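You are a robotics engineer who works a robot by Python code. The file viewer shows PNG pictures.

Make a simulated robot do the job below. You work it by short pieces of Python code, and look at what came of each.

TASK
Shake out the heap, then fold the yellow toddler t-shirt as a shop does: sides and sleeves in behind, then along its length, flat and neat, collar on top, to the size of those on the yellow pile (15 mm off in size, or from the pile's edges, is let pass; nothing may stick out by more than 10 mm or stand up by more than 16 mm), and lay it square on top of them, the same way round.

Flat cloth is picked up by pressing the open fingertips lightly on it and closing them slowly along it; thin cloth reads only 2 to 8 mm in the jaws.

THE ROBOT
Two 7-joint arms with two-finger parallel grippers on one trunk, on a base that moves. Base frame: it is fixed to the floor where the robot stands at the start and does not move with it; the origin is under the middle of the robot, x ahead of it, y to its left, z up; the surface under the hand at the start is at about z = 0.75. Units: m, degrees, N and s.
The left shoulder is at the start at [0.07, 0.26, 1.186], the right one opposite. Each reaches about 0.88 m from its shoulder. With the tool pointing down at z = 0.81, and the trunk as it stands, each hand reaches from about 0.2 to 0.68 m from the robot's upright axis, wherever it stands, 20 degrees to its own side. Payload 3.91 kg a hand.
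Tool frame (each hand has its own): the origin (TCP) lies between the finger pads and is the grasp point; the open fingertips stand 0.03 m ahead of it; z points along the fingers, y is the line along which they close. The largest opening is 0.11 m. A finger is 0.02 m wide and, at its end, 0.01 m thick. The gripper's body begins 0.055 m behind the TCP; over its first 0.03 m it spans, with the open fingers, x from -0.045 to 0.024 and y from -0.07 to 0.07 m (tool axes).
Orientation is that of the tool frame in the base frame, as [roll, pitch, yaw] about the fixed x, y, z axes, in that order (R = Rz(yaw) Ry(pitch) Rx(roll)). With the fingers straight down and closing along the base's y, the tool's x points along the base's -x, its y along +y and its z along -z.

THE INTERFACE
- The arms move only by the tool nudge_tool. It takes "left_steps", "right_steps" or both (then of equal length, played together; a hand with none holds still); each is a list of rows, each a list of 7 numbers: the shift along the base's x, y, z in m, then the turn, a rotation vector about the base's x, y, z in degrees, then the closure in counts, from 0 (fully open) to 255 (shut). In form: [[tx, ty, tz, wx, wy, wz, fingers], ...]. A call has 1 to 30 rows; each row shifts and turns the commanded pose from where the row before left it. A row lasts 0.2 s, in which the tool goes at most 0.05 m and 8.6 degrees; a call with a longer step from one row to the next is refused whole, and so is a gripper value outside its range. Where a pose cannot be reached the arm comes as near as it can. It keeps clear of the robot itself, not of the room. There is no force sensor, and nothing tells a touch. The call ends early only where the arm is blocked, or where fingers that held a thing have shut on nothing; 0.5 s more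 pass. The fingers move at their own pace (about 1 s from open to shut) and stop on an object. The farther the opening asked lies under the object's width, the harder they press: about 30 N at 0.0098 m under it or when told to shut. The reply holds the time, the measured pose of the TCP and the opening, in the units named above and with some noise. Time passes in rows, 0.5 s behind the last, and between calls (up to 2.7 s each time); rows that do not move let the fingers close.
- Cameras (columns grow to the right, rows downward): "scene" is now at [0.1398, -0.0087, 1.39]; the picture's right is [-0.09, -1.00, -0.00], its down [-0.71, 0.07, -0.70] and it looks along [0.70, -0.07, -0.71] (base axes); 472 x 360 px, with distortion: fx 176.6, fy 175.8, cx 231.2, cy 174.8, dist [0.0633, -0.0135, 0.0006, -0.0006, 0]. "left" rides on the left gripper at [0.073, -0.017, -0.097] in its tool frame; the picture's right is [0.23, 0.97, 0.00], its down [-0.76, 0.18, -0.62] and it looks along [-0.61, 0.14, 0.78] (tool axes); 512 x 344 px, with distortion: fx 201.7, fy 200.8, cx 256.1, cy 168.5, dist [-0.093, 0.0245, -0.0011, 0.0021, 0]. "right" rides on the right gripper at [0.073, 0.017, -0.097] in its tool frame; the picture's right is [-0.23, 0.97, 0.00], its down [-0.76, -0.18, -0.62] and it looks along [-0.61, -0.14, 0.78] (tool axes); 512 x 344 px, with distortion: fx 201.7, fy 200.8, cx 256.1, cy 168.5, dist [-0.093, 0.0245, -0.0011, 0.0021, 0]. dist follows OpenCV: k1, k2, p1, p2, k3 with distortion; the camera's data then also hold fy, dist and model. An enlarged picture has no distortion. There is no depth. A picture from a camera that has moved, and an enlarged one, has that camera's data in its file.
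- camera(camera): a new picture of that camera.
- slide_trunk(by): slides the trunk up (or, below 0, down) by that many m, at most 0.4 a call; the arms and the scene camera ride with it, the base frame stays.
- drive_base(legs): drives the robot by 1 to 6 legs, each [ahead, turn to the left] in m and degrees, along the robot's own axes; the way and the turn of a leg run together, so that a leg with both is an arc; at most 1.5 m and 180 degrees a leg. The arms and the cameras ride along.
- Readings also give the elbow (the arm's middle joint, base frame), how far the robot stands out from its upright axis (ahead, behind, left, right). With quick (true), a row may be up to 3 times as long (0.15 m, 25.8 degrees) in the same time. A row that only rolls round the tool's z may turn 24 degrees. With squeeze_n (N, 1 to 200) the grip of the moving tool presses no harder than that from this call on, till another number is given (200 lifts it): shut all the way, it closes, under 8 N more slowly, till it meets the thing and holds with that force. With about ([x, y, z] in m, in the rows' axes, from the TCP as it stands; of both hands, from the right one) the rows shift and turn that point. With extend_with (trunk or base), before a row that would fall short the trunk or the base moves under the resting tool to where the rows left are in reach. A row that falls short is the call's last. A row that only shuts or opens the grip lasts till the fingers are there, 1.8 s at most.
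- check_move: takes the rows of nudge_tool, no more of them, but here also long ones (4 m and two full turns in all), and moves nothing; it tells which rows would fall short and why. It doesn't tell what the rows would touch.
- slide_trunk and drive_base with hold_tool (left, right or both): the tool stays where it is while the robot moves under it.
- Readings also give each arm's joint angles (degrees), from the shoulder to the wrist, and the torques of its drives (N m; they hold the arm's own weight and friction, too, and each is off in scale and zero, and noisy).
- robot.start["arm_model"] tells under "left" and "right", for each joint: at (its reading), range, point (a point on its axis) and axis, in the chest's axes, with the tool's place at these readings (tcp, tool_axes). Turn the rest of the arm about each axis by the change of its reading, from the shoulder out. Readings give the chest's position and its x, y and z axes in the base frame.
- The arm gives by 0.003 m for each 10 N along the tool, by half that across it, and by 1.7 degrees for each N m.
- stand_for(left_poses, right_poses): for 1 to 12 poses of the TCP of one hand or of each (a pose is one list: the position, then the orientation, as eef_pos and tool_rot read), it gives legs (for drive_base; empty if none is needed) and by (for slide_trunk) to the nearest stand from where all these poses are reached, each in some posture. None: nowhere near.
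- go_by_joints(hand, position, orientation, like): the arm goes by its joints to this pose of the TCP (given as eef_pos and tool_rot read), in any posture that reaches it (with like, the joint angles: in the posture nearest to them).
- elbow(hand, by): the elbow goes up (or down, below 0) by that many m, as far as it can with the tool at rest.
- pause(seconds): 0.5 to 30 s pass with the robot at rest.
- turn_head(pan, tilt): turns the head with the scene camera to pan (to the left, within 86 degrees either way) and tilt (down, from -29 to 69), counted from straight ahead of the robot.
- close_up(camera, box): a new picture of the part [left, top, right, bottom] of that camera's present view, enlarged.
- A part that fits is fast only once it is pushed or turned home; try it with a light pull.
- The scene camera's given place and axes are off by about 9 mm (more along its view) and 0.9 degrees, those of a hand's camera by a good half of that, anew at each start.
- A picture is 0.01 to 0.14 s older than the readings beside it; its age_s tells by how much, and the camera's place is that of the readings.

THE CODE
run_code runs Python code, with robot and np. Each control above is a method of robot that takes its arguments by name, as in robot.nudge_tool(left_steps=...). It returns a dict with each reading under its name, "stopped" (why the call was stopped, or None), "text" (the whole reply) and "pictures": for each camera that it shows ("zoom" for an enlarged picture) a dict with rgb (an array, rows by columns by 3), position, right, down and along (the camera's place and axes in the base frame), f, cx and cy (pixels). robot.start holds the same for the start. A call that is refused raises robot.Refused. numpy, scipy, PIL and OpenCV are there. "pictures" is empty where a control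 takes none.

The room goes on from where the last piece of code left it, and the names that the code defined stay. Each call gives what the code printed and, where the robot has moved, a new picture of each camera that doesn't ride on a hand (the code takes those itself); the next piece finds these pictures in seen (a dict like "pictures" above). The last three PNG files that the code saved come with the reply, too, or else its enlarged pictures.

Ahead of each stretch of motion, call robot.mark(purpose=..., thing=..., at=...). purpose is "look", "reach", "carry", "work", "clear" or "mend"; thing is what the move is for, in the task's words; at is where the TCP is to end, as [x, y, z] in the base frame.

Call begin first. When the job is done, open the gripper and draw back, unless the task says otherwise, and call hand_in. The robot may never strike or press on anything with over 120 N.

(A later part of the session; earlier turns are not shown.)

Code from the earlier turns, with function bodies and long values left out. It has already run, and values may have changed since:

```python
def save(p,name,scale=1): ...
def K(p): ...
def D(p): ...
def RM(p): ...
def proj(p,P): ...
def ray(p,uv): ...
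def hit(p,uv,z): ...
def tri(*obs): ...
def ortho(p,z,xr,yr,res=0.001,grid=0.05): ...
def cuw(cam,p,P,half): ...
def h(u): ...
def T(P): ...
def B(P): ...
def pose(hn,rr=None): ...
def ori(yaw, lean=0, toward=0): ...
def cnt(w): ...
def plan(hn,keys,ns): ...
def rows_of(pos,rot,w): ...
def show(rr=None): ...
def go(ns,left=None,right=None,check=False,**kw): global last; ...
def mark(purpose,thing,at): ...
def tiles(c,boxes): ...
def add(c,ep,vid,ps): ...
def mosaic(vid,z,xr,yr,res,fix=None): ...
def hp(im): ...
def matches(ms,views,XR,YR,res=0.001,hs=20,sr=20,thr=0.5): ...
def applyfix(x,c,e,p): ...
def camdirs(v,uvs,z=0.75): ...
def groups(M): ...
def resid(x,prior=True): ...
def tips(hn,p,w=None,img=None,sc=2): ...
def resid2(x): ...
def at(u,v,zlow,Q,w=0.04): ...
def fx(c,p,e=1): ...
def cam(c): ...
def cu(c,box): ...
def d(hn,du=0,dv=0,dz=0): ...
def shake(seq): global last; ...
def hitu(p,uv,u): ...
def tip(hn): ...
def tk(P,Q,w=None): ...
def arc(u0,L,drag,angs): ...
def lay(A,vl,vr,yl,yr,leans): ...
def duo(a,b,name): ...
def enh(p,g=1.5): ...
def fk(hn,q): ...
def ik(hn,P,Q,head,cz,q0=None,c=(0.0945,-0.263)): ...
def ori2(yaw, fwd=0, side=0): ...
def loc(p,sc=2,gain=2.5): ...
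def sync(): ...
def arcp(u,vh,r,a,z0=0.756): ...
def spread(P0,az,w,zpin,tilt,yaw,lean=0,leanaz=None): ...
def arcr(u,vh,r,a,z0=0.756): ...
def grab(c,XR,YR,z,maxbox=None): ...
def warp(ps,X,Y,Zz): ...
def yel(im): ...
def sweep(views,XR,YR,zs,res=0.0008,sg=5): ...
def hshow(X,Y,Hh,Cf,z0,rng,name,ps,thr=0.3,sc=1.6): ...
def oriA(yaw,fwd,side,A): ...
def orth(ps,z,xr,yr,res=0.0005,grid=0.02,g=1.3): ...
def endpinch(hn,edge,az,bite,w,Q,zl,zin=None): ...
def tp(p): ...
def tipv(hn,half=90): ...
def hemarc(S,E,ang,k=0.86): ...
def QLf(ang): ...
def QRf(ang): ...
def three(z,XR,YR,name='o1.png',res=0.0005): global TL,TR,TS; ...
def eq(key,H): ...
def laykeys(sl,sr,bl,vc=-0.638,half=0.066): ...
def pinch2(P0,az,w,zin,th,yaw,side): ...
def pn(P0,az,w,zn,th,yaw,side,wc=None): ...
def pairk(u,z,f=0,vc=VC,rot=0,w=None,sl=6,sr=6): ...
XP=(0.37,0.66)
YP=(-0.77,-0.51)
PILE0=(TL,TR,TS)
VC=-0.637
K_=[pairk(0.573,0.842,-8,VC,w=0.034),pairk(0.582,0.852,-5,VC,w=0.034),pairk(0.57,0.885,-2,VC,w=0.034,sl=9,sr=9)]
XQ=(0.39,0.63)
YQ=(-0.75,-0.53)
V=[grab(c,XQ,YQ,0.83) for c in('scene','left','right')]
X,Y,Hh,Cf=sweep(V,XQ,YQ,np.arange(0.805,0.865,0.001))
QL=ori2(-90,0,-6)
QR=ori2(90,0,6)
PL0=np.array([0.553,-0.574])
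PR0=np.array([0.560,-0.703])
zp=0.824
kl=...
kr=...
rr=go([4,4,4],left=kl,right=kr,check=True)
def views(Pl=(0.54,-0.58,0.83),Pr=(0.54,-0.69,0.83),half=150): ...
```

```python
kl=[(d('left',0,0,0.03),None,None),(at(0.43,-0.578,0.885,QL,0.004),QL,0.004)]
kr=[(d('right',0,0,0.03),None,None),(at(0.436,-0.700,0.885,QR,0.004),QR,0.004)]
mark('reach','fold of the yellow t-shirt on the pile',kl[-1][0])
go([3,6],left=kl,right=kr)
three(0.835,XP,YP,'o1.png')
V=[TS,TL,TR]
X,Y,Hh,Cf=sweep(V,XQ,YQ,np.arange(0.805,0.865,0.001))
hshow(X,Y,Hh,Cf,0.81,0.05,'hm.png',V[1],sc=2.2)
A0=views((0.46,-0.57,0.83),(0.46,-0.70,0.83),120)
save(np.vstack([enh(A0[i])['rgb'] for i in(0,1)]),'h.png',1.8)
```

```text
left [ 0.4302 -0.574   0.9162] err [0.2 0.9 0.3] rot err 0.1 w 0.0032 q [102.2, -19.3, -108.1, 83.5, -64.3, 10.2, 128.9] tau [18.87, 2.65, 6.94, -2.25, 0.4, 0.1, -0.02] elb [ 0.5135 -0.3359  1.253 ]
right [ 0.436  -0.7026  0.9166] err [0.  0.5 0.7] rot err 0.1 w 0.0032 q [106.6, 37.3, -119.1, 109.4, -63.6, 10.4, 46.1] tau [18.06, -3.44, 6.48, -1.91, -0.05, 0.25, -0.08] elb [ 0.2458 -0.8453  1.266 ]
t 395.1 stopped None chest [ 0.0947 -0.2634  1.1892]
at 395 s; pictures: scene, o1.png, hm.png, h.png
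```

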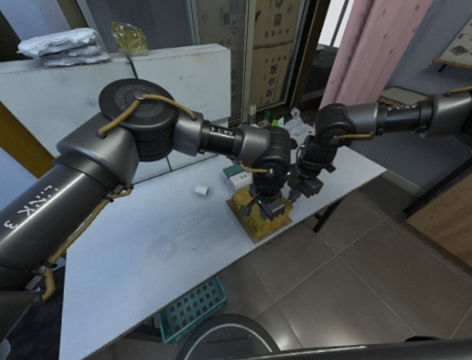

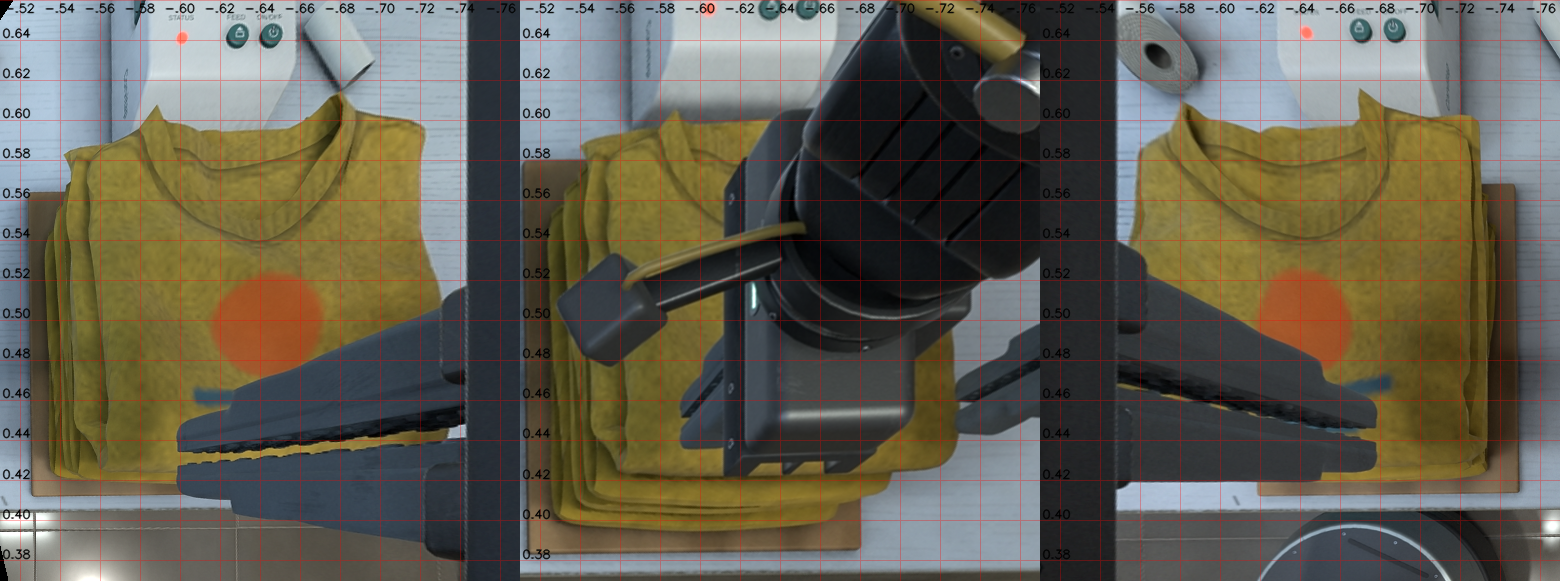

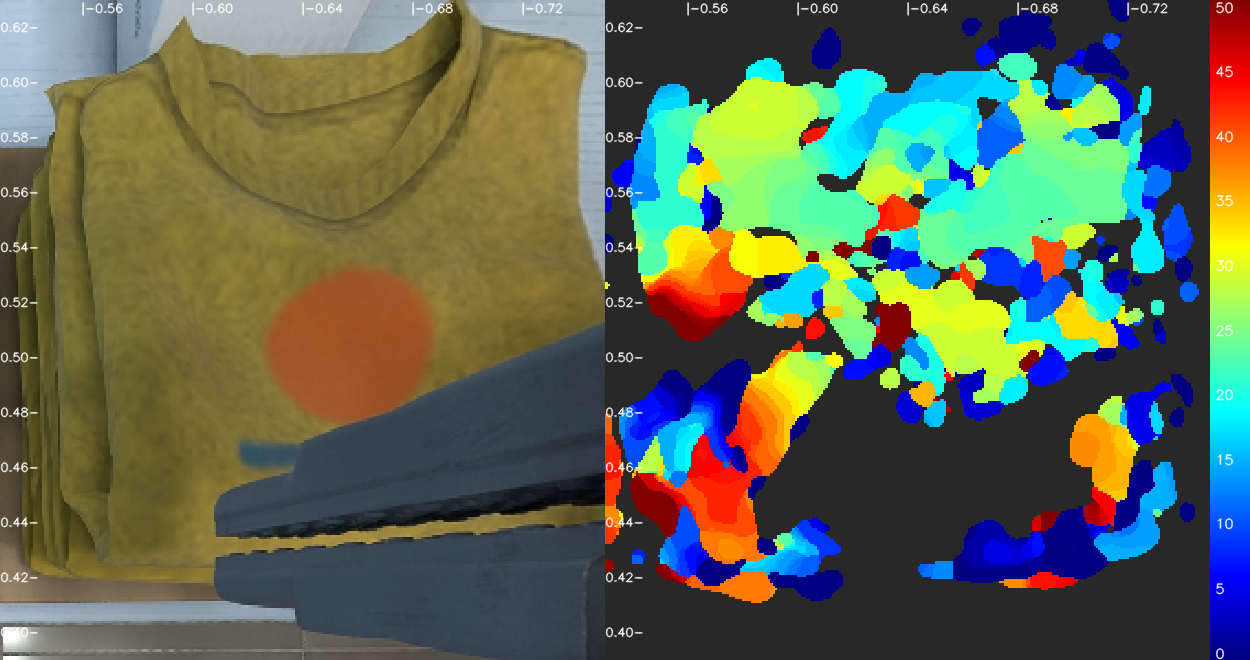

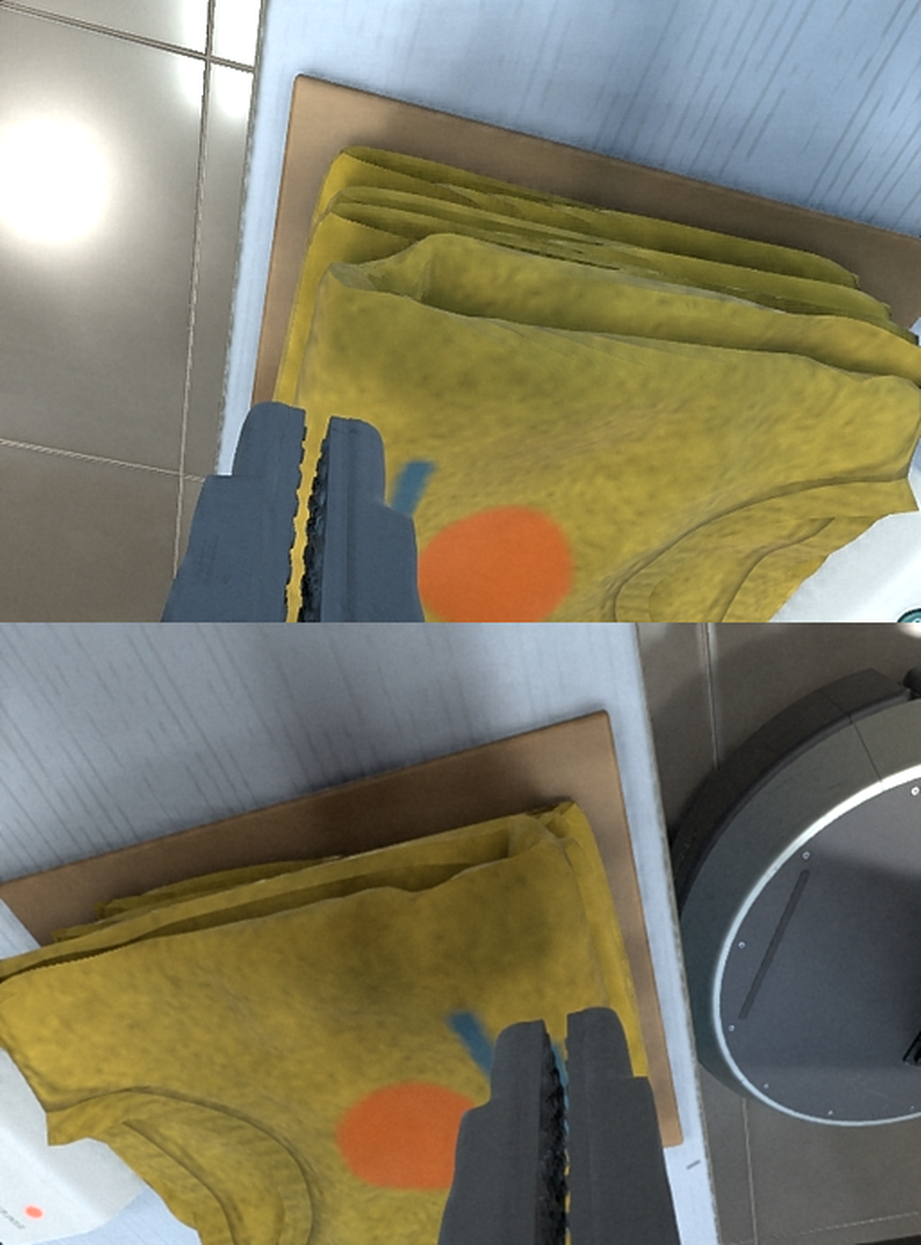

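```python
QL,_=spread((0,0),0,0.1,0.8,1.0,-90,6,-90); QR,_=spread((0,0),0,0.1,0.8,1.0,90,6,90)
w=0.004
kl=[(at(0.428,-0.579,0.857,QL,w),QL,w),(at(0.431,-0.579,0.843,QL,w),None,None),(at(0.439,-0.577,0.835,QL,w),None,None),(at(0.440,-0.577,0.824,QL,w),None,None)]
kr=[(at(0.430,-0.701,0.851,QR,w),QR,w),(at(0.434,-0.701,0.838,QR,w),None,None),(at(0.446,-0.700,0.832,QR,w),None,None),(at(0.447,-0.700,0.824,QR,w),None,None)]
mark('work','yellow t-shirt on the pile (roll and press the fold)',kl[-1][0])
go([3,3,4,3],left=kl,right=kr)
three(0.830,XP,YP,'o1.png')
A1=views((0.48,-0.57,0.83),(0.48,-0.70,0.83),170)
save(np.vstack([enh(A1[i])['rgb'] for i in(0,1)]),'h.png',1.8)
```

```text
left [ 0.4392 -0.5727  0.8566] err [-0.3  1.1  1.5] rot err 0.2 w 0.0032 q [96.4, -20.5, -114.4, 80.0, -60.3, 6.3, 126.5] tau [18.86, 1.17, 5.77, -0.44, 0.09, -0.04, -0.01] elb [ 0.5138 -0.342   1.213 ]
right [ 0.4472 -0.7026  0.8571] err [0.7 0.6 2. ] rot err 0.1 w 0.0032 q [99.8, 35.2, -121.4, 104.3, -58.4, 5.4, 43.0] tau [16.67, -3.11, 5.35, -1.24, 0.09, 0.09, -0.09] elb [ 0.2634 -0.8416  1.227 ]
t 398.2 stopped None chest [ 0.0941 -0.2629  1.1877]
at 398 s; pictures: scene, o1.png, h.png
```

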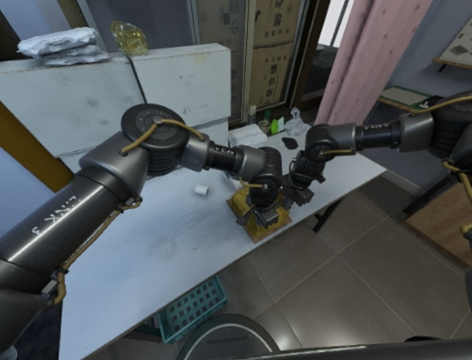

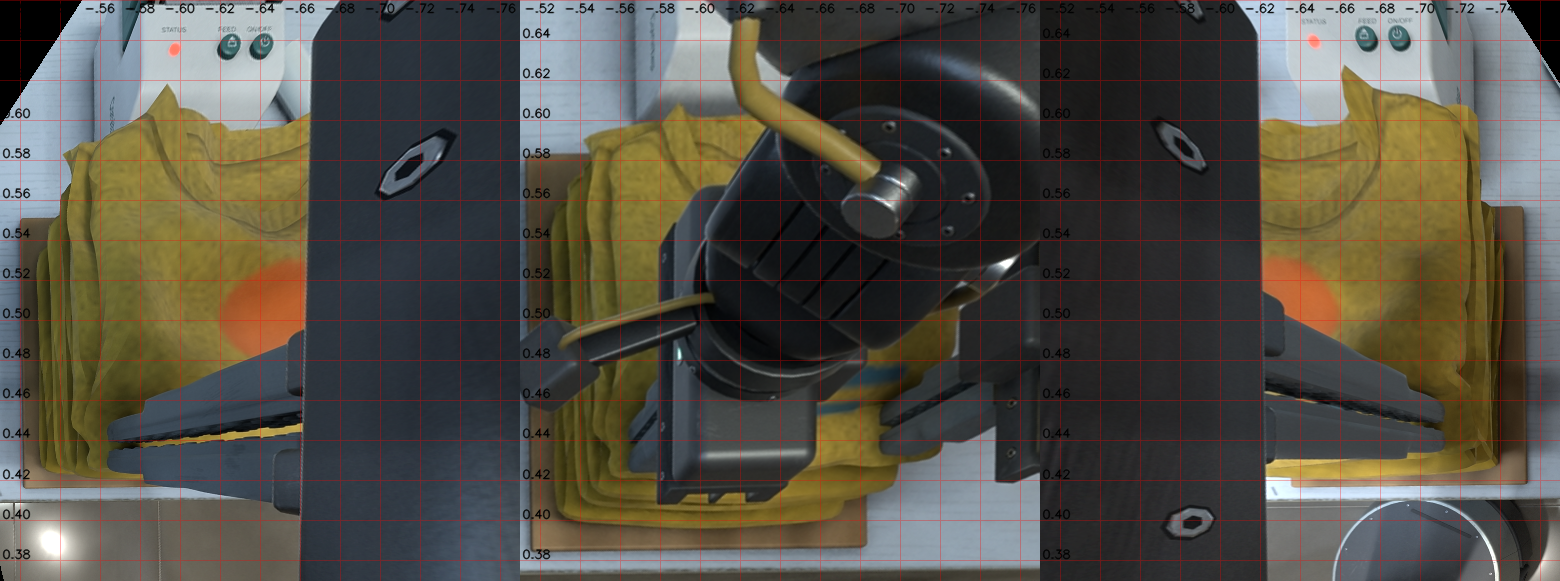

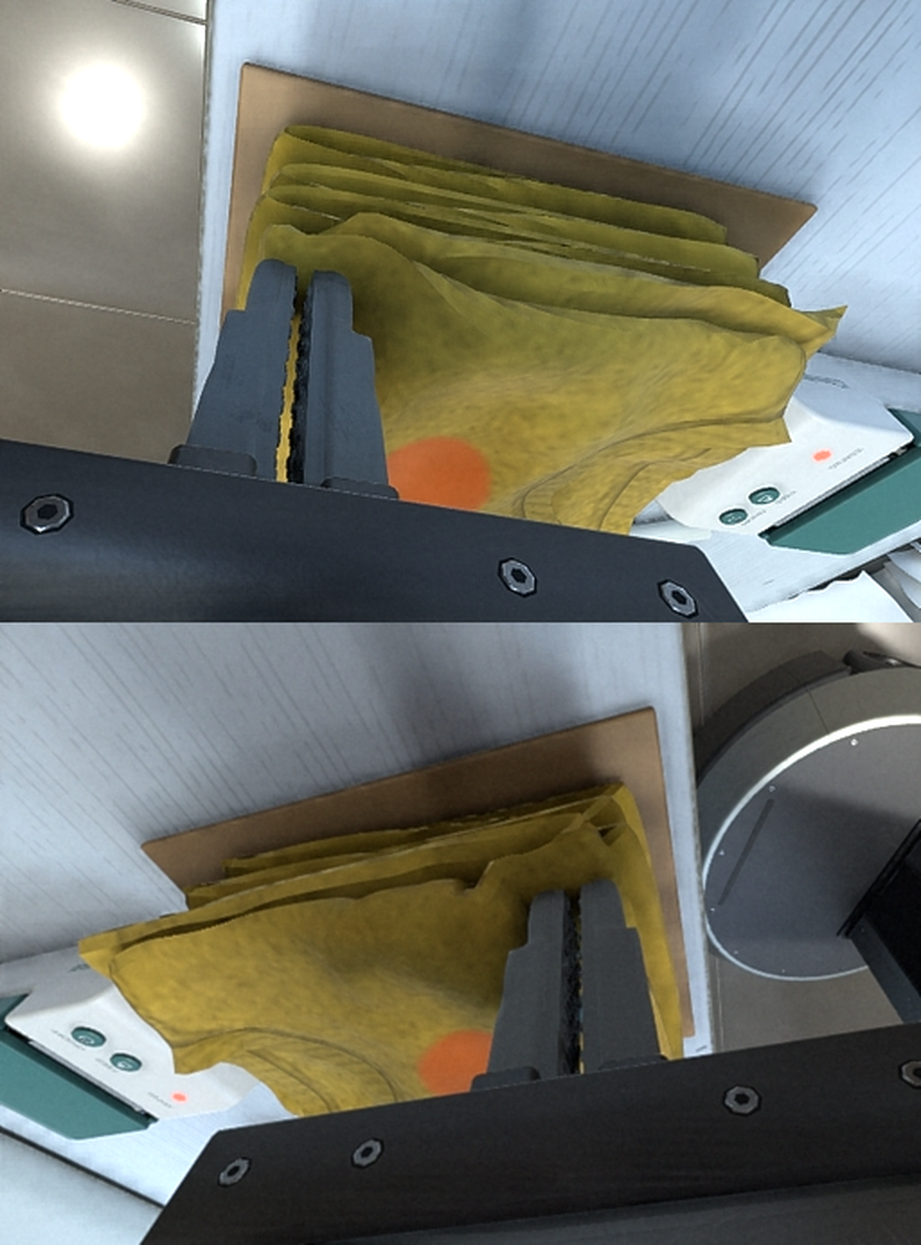

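```python
QL,fL=spread((0.433,-0.577),3,0.1,0.8,2.5,-87,6,-87); QR,fR=spread((0.440,-0.700),0,0.1,0.8,2.5,90,6,90)
zp=0.8235
kl=[(fL(0.012,zp),QL,0.012),(fL(0.108,zp),QL,0.108)]; kr=[(fR(0.012,zp),QR,0.012),(fR(0.108,zp),QR,0.108)]
mark('work','yellow t-shirt on the pile (smooth the front flat)',kl[-1][0])
go([2,13],left=kl,right=kr)
three(0.830,XP,YP,'o1.png')
A1=views((0.51,-0.57,0.83),(0.51,-0.70,0.83),170)
save(np.vstack([enh(A1[i])['rgb'] for i in(0,1)]),'h.png',1.8)
```

```text
left [ 0.4907 -0.5701  0.8574] err [0.3 0.7 0.3] rot err 0.2 w 0.1079 q [96.4, -17.8, -115.8, 75.8, -60.5, 7.1, 122.8] tau [20.99, 1.9, 6.39, -1.49, 0.26, -0.05, -0.06] elb [ 0.5265 -0.3295  1.213 ]
right [ 0.4983 -0.7031  0.8575] err [0.7 0.1 0.4] rot err 0.4 w 0.1074 q [98.4, 30.0, -120.1, 93.8, -58.0, 8.9, 39.0] tau [19.83, -2.7, 6.49, -1.61, 0.15, -0.01, -0.04] elb [ 0.2915 -0.8201  1.222 ]
t 401.7 stopped None chest [ 0.0945 -0.2635  1.1876]
at 403 s; pictures: scene, o1.png, h.png
```

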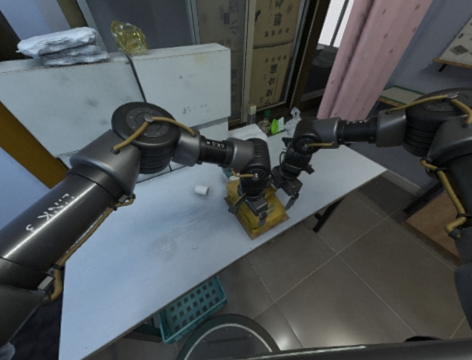

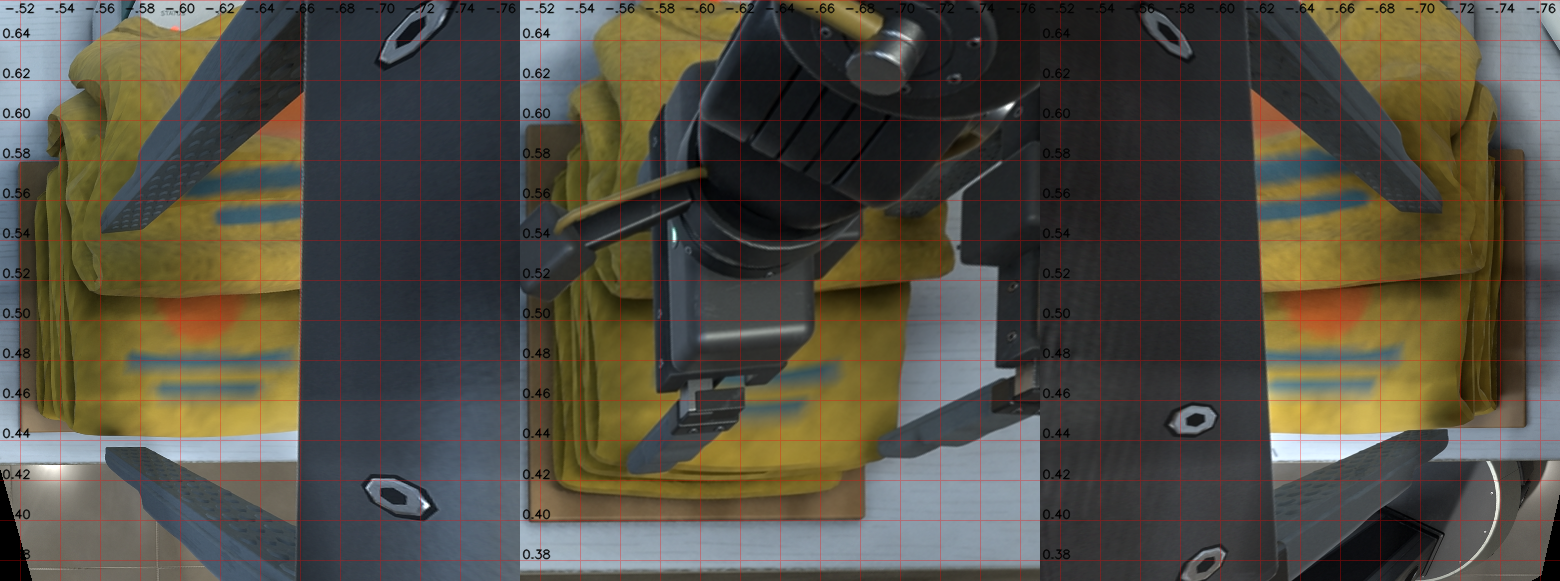

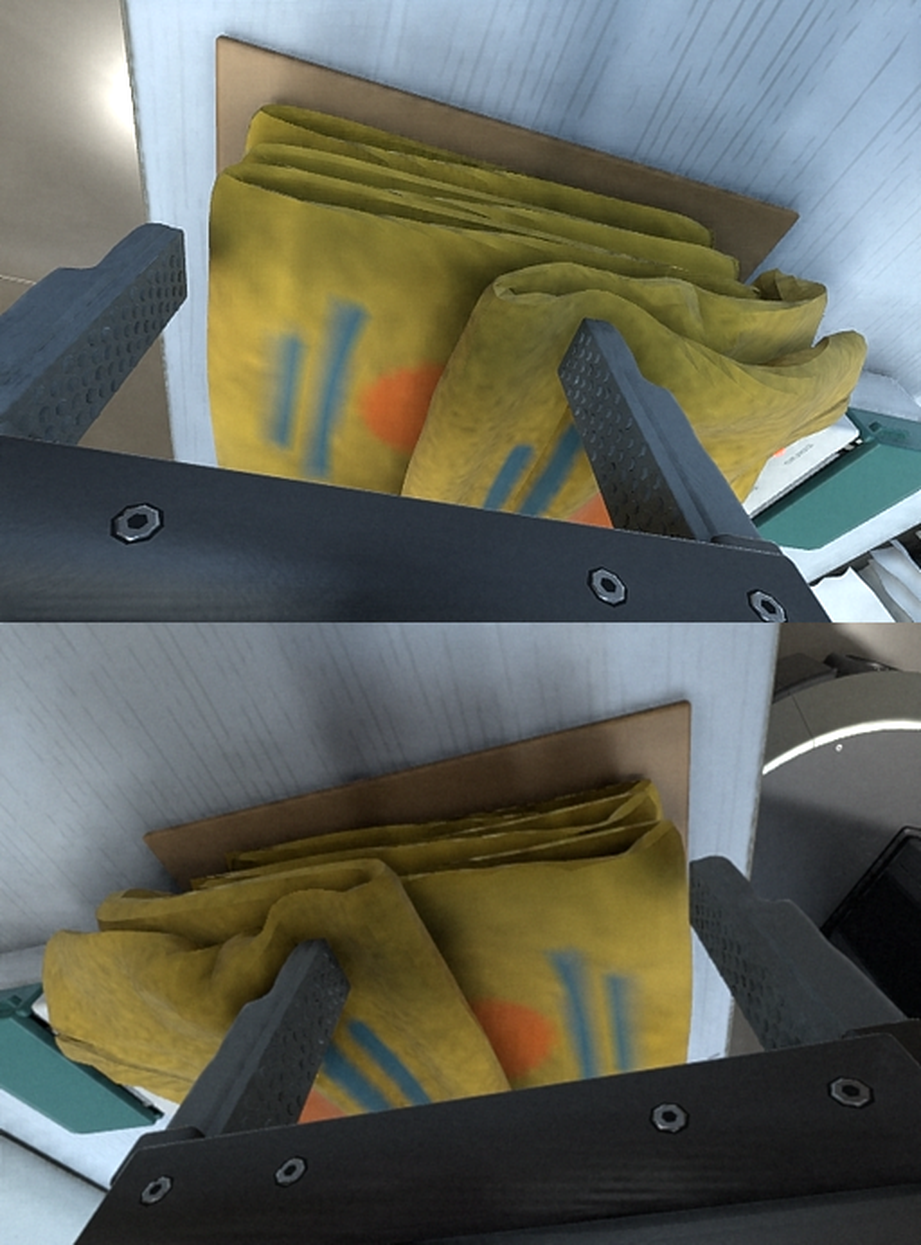

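```python
XB=(0.37,0.82);YB=(-0.78,-0.50)
Bs=grab('scene',XB,YB,0.754); Bl=grab('left',XB,YB,0.754); Br=grab('right',XB,YB,0.754)
row0=np.hstack([orth(v,0.754,XB,YB,res=0.0006) for v in (PILE0[0],PILE0[2],PILE0[1])])
row1=np.hstack([orth(v,0.754,XB,YB,res=0.0006) for v in (Bl,Bs,Br)])
save(row0,'o0.png'); save(row1,'o1.png')
p=cam('scene'); save(enh(cuw('scene',p,[0.60,-0.62,0.80],50)),'s.png',2)
```

```text
at 403 s; pictures: o0.png, o1.png, s.png
```

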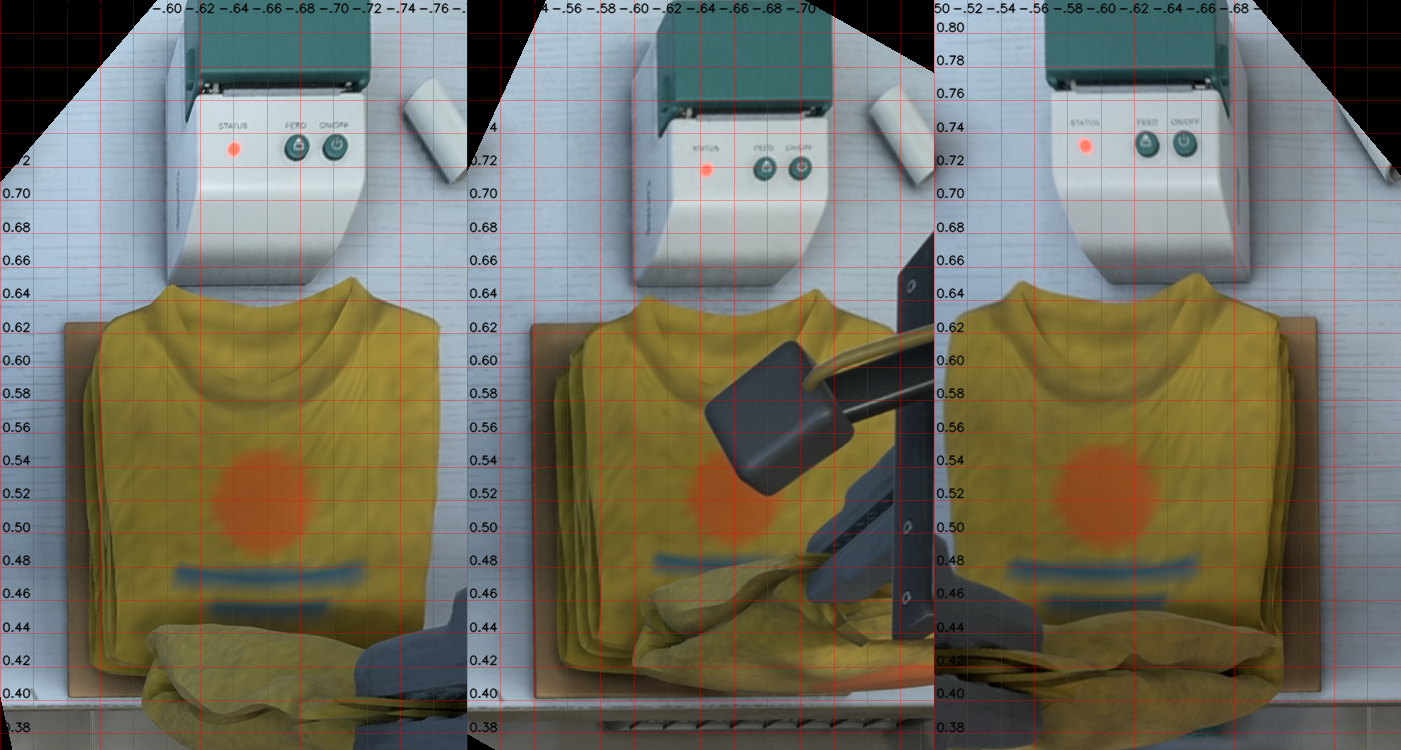

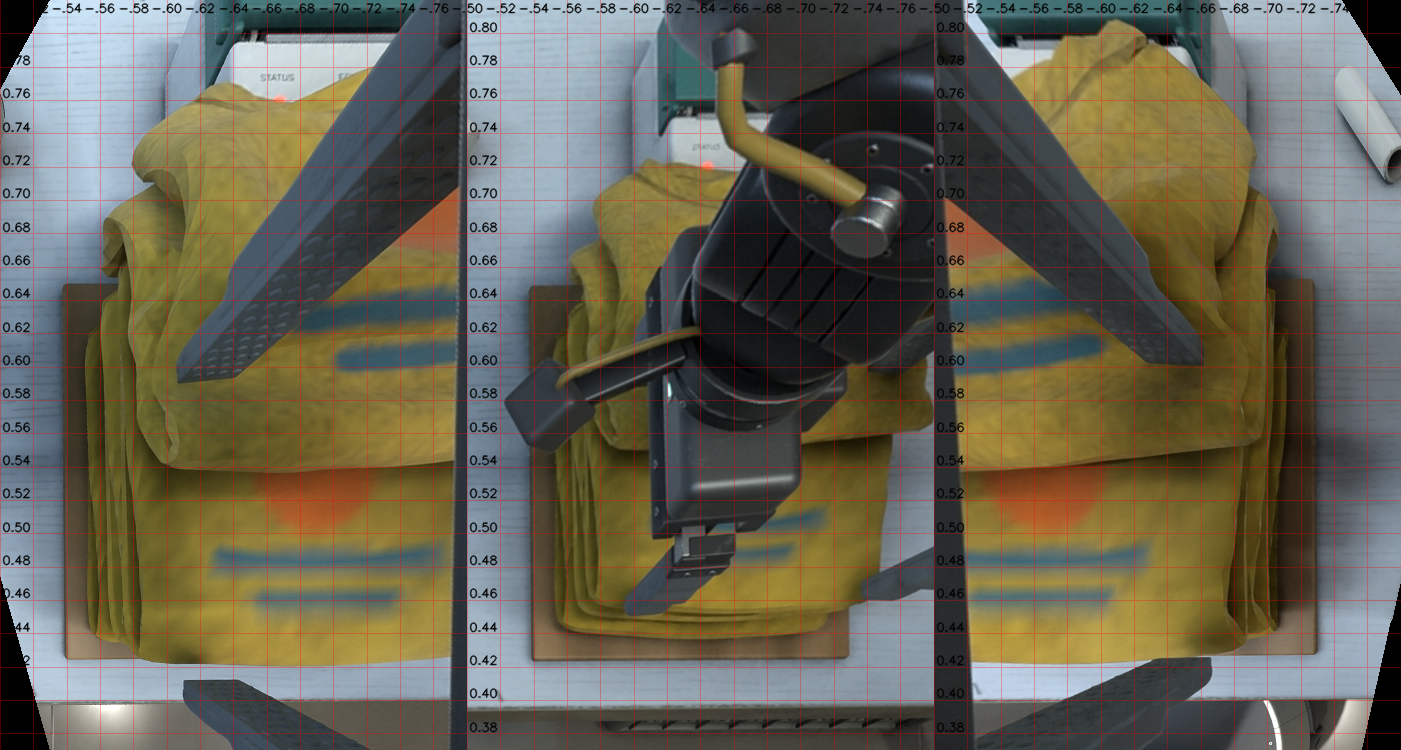

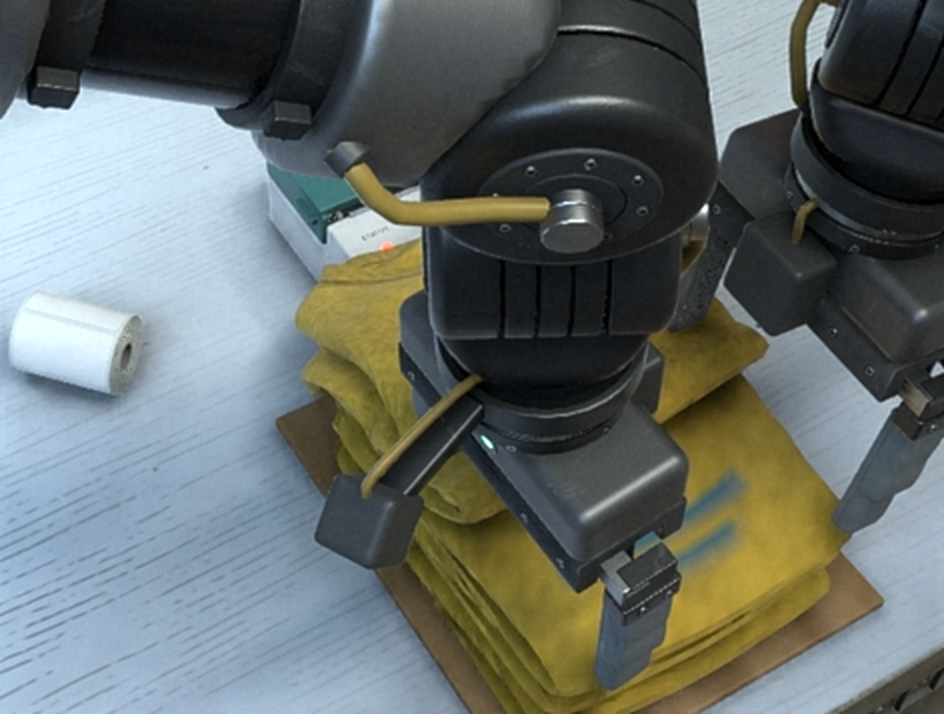

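```python
def board():
    Bl=cam('left'); Br=cam('right'); p=cam('scene'); Bs=[p,cuw('scene',p,[0.44,-0.62,0.76],40),cuw('scene',p,[0.60,-0.56,0.76],40)]
    return Bl,Bs,Br
mark('mend','yellow t-shirt (draw it back onto the pile)',d('left',-0.078,0,0))
go([7],left=[(d('left',-0.025,-0.001,0),None,None)],right=[(d('right',-0.026,0,0),None,None)])
XB=(0.37,0.72)
Bs=grab('scene',XB,YB,0.754); Bl=grab('left',XB,YB,0.754); Br=grab('right',XB,YB,0.754)
save(np.hstack([orth(v,0.754,XB,YB,res=0.0006) for v in (Bl,Bs,Br)]),'o1.png')
A1=views((0.53,-0.57,0.83),(0.53,-0.70,0.83),170)
save(np.vstack([enh(A1[i])['rgb'] for i in(0,1)]),'h.png',1.8)
```

```text
left [ 0.4657 -0.5717  0.8577] err [0.3 0.2 0.6] rot err 0.2 w 0.1079 q [96.5, -19.4, -115.3, 78.2, -60.7, 5.7, 126.6] tau [20.52, -0.5, 7.27, -1.94, 0.36, 0.04, -0.02] elb [ 0.5184 -0.3375  1.216 ]
right [ 0.4728 -0.703   0.8572] err [1.1 0.1 0.1] rot err 0.4 w 0.1074 q [98.5, 33.3, -120.0, 99.6, -58.1, 5.9, 40.8] tau [18.76, -2.67, 5.97, -1.63, -0.04, 0.27, -0.1] elb [ 0.2745 -0.834   1.223 ]
t 404.3 stopped None chest [ 0.0946 -0.2635  1.1896]
at 405 s; pictures: scene, o1.png, h.png
```

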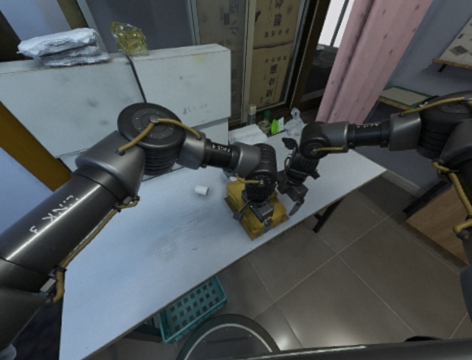

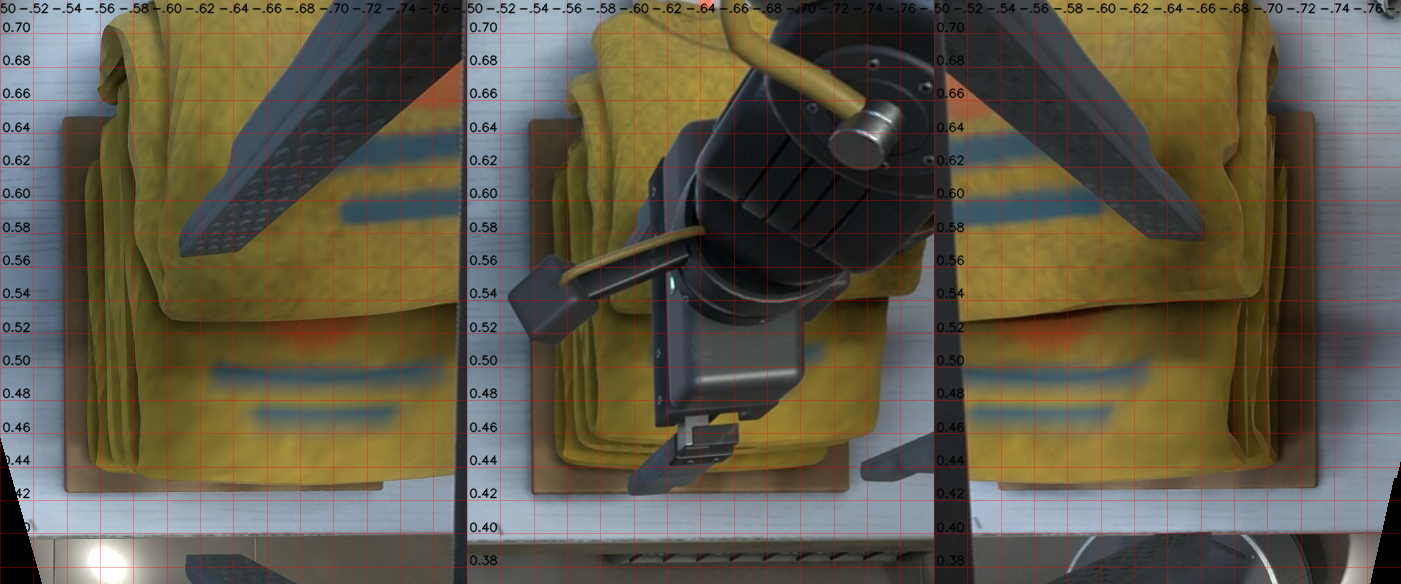

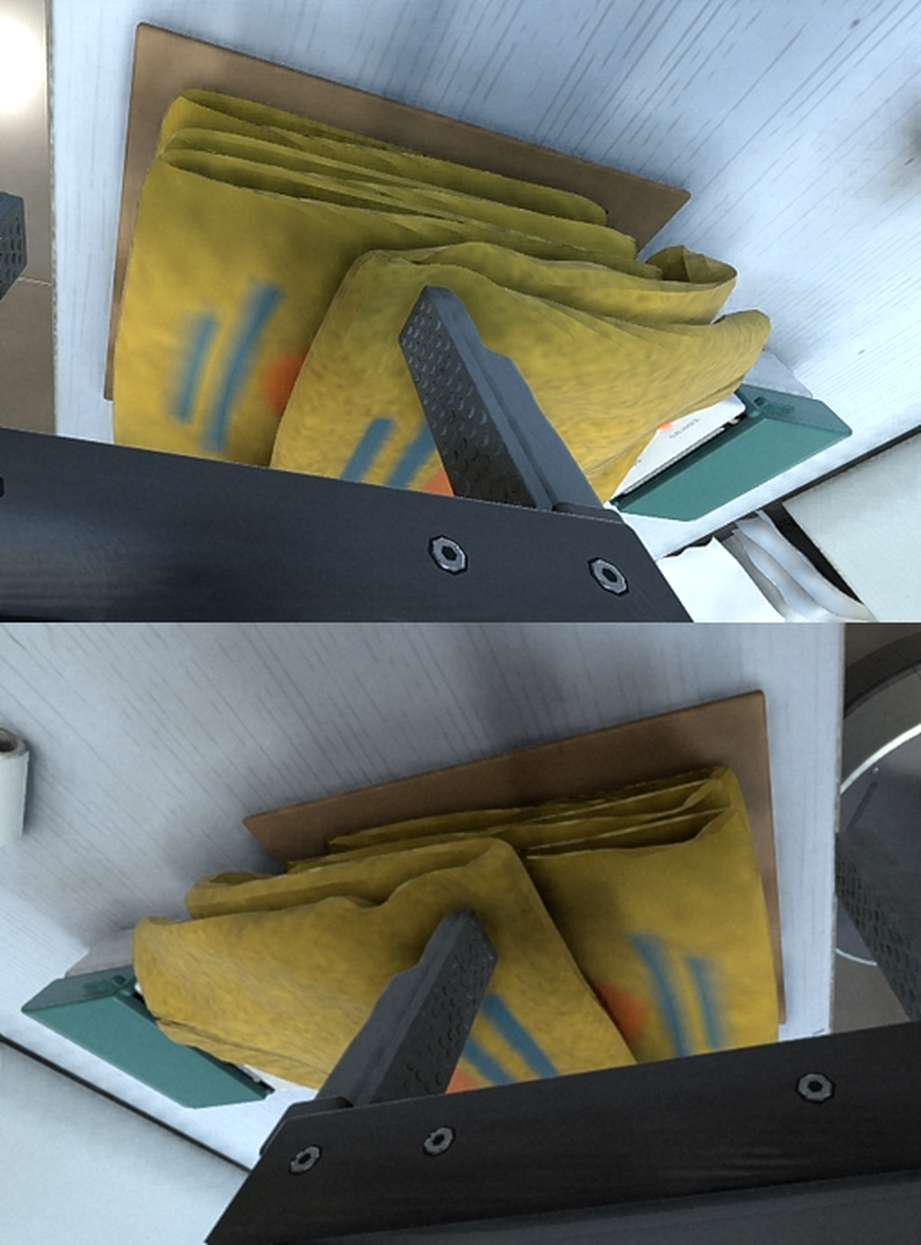

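```python
go([1,8],left=[(d('left',0,0,-0.0015),None,None),(d('left',-0.028,0,-0.0015),None,None)],right=[(d('right',0,0,-0.0015),None,None),(d('right',-0.030,0,-0.0015),None,None)])
Bs=grab('scene',XB,YB,0.754); Bl=grab('left',XB,YB,0.754); Br=grab('right',XB,YB,0.754)
save(np.hstack([orth(v,0.754,XB,YB,res=0.0006) for v in (Bl,Bs,Br)]),'o1.png')
save(np.hstack([orth(v,0.828,XB,YB,res=0.0006) for v in (Bl,Bs,Br)]),'o2.png')
A1=views((0.53,-0.57,0.83),(0.53,-0.70,0.83),170)
save(np.vstack([enh(A1[i])['rgb'] for i in(0,1)]),'h.png',1.8)
```

```text
left [ 0.4373 -0.5711  0.856 ] err [-0.1  0.8  0.4] rot err 0.2 w 0.1079 q [96.2, -20.9, -113.6, 81.1, -62.2, 3.8, 130.5] tau [19.86, 0.26, 6.15, -1.34, 0.18, 0.06, 0.11] elb [ 0.5104 -0.3446  1.212 ]
right [ 0.4421 -0.7037  0.8558] err [ 0.5 -0.6  0.2] rot err 0.3 w 0.1074 q [99.8, 36.8, -121.4, 106.5, -57.5, 3.4, 43.0] tau [18.43, -2.11, 6.49, -0.93, 0.18, 0.17, -0.13] elb [ 0.2546 -0.8475  1.225 ]
t 406.7 stopped None chest [ 0.0947 -0.2634  1.1868]
at 407 s; pictures: scene, o1.png, o2.png, h.png
```

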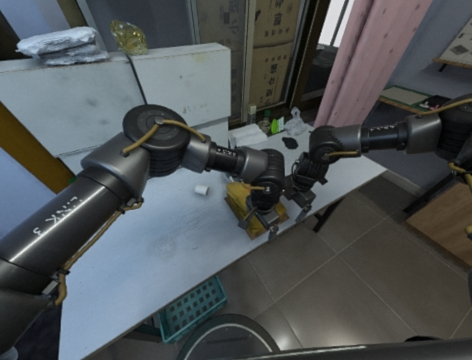

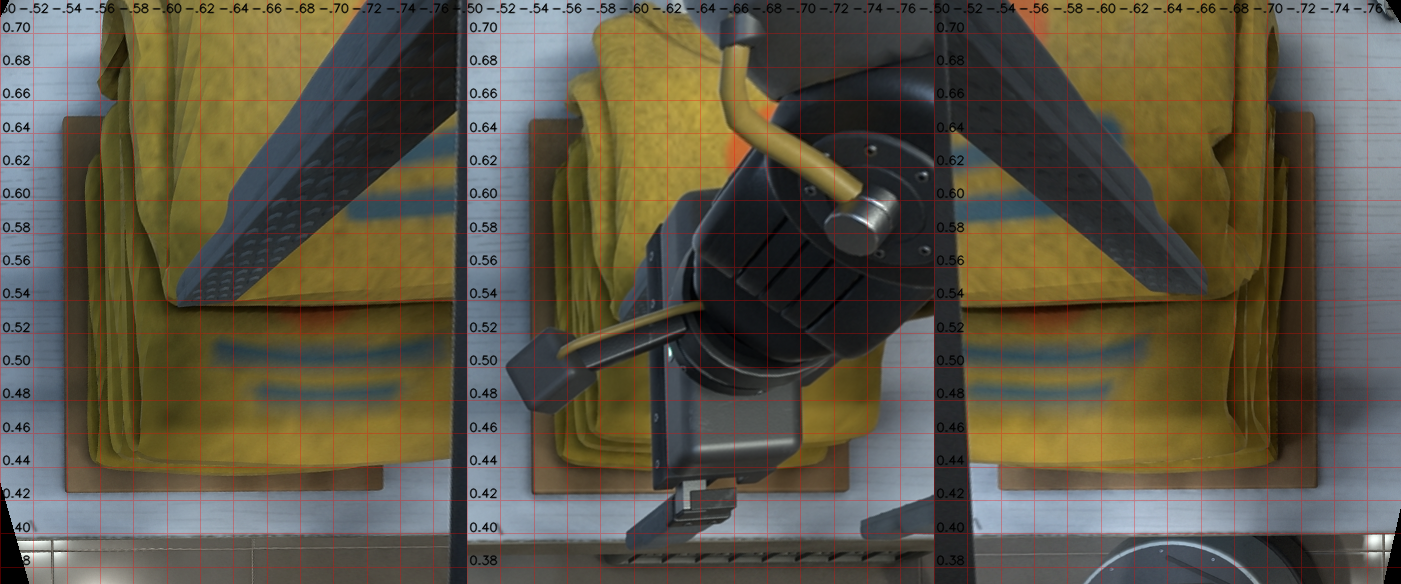

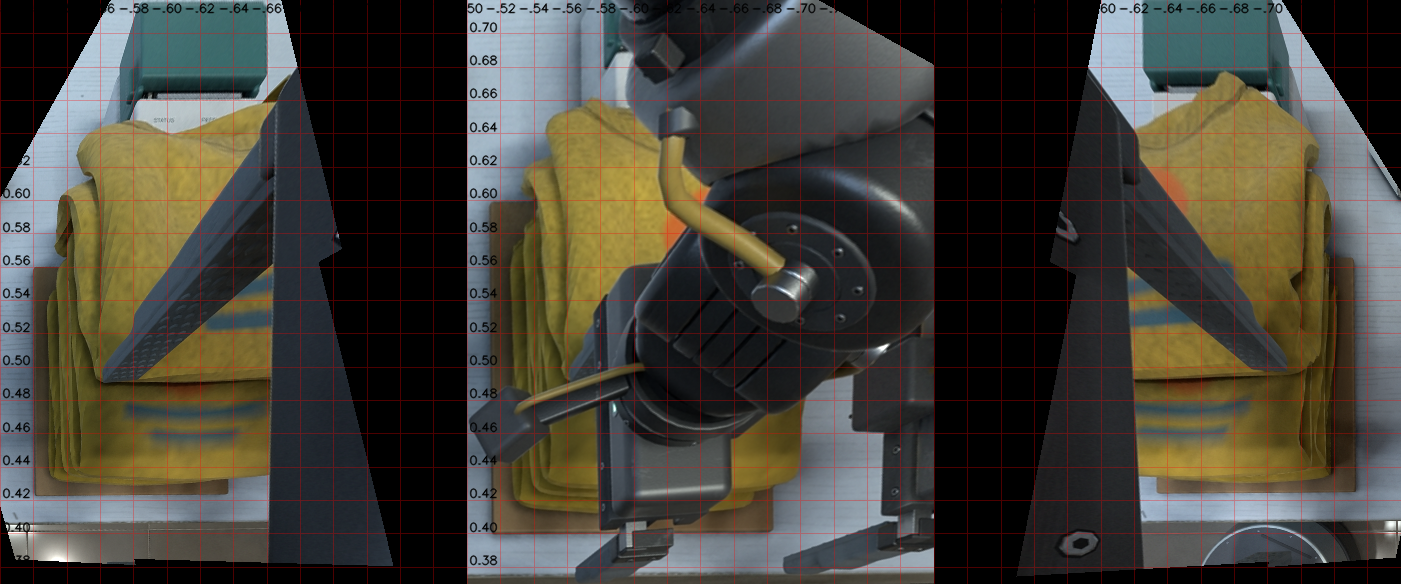

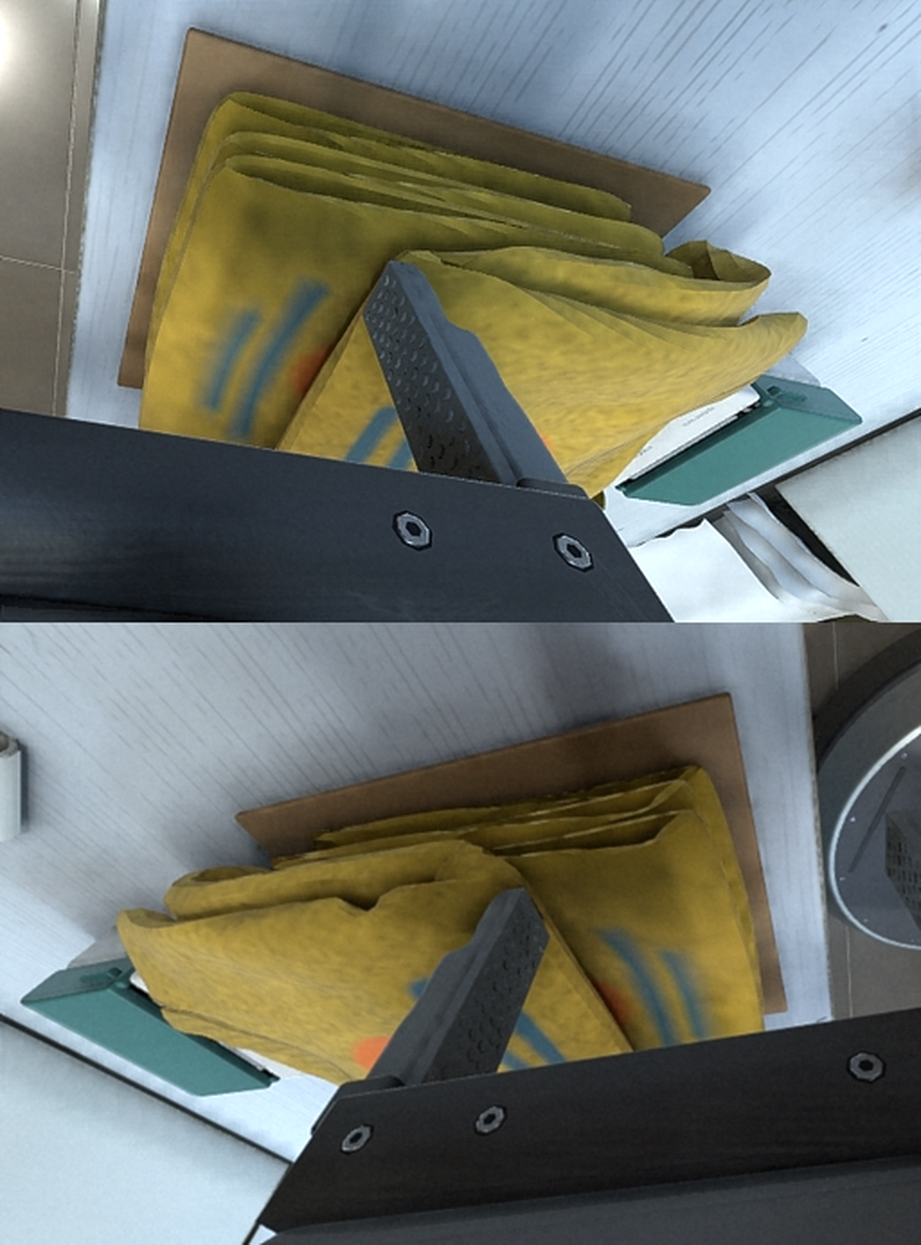

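```python
PL0=(0.515,-0.578); PR0=(0.520,-0.700)
def pk(w,z,th,wc=None):
    a=pinch2(PL0,0,w,z,th,-90,-6)[0]; b=pinch2(PR0,0,w,z,th,90,6)[0]
    return (a[0],a[1],w if wc is None else wc),(b[0],b[1],w if wc is None else wc)
K_=[pk(0.05,0.850,6),pk(0.042,0.8250,8.5),pk(0.025,0.8250,13),pk(0.010,0.8250,22,0.0)]
kl=[(d('left',0.003,0,0.02),None,0.10)]+[k[0] for k in K_]; kr=[(d('right',0.003,0,0.02),None,0.10)]+[k[1] for k in K_]
rr=go([2,5,3,4,5],left=kl,right=kr,check=True)
if 'every row' in rr['text']:
    mark('mend','fold of the yellow t-shirt (pinch it to draw it back)',kl[-1][0])
    go([2,5,3],left=kl[:3],right=kr[:3])
    zl=tipv('left',120); zr=tipv('right',120)
    save(np.vstack([enh(zl)['rgb'],enh(zr)['rgb']]),'h.png',1.6)
```

```text
left max step 0.012 2.1
right max step 0.012 2.1
every row is in reach
left [ 0.4897 -0.5745  0.8535] err [-0.1  0.7  1. ] rot err 0.2 w 0.0423 q [97.0, -20.9, -118.0, 76.0, -61.3, 3.0, 123.4] tau [19.38, -0.41, 5.69, -0.65, 0.1, -0.24, 0.19] elb [ 0.5116 -0.3427  1.216 ]
right [ 0.4951 -0.7032  0.8538] err [ 0.3 -0.5  1.3] rot err 0.4 w 0.0421 q [97.3, 33.9, -119.0, 99.3, -54.3, 1.0, 40.5] tau [18.61, -2.16, 6.12, -0.9, 0.18, -0.07, -0.08] elb [ 0.2721 -0.8367  1.216 ]
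t 409.1 stopped None chest [ 0.0942 -0.2634  1.1887]
at 409 s; pictures: scene, h.png
```

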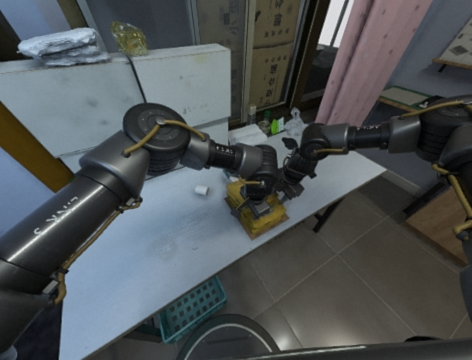

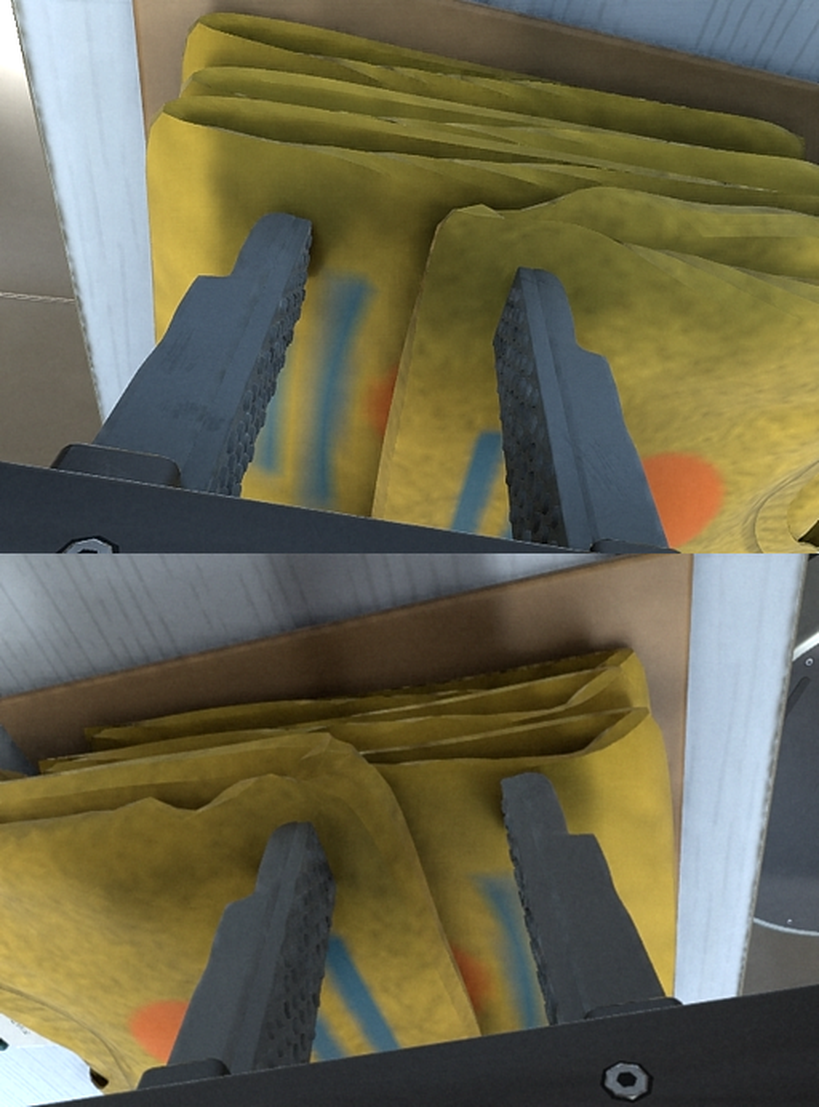

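```python
go([4,6],left=kl[3:],right=kr[3:],squeeze_n=10)
zl=tipv('left',120); zr=tipv('right',120)
save(np.vstack([enh(zl)['rgb'],enh(zr)['rgb']]),'h.png',1.6)
```

```text
left [ 0.4997 -0.574   0.854 ] err [0.6 1.2 2.2] rot err 0.3 w 0.0057 q [91.2, -23.5, -112.0, 74.0, -76.0, -14.6, 124.9] tau [17.16, -1.6, 5.88, -0.87, 0.29, 0.06, 0.01] elb [ 0.4978 -0.356   1.185 ]
right [ 0.5048 -0.7025  0.853 ] err [0.7 0.2 1.2] rot err 0.1 w 0.0048 q [94.4, 40.2, -117.6, 106.3, -44.2, -12.9, 38.2] tau [17.75, -1.87, 6.65, -0.53, 0.69, 0.03, -0.12] elb [ 0.2379 -0.8594  1.199 ]
t 411.9 stopped None chest [ 0.094  -0.2629  1.1898]
at 412 s; pictures: scene, h.png
```

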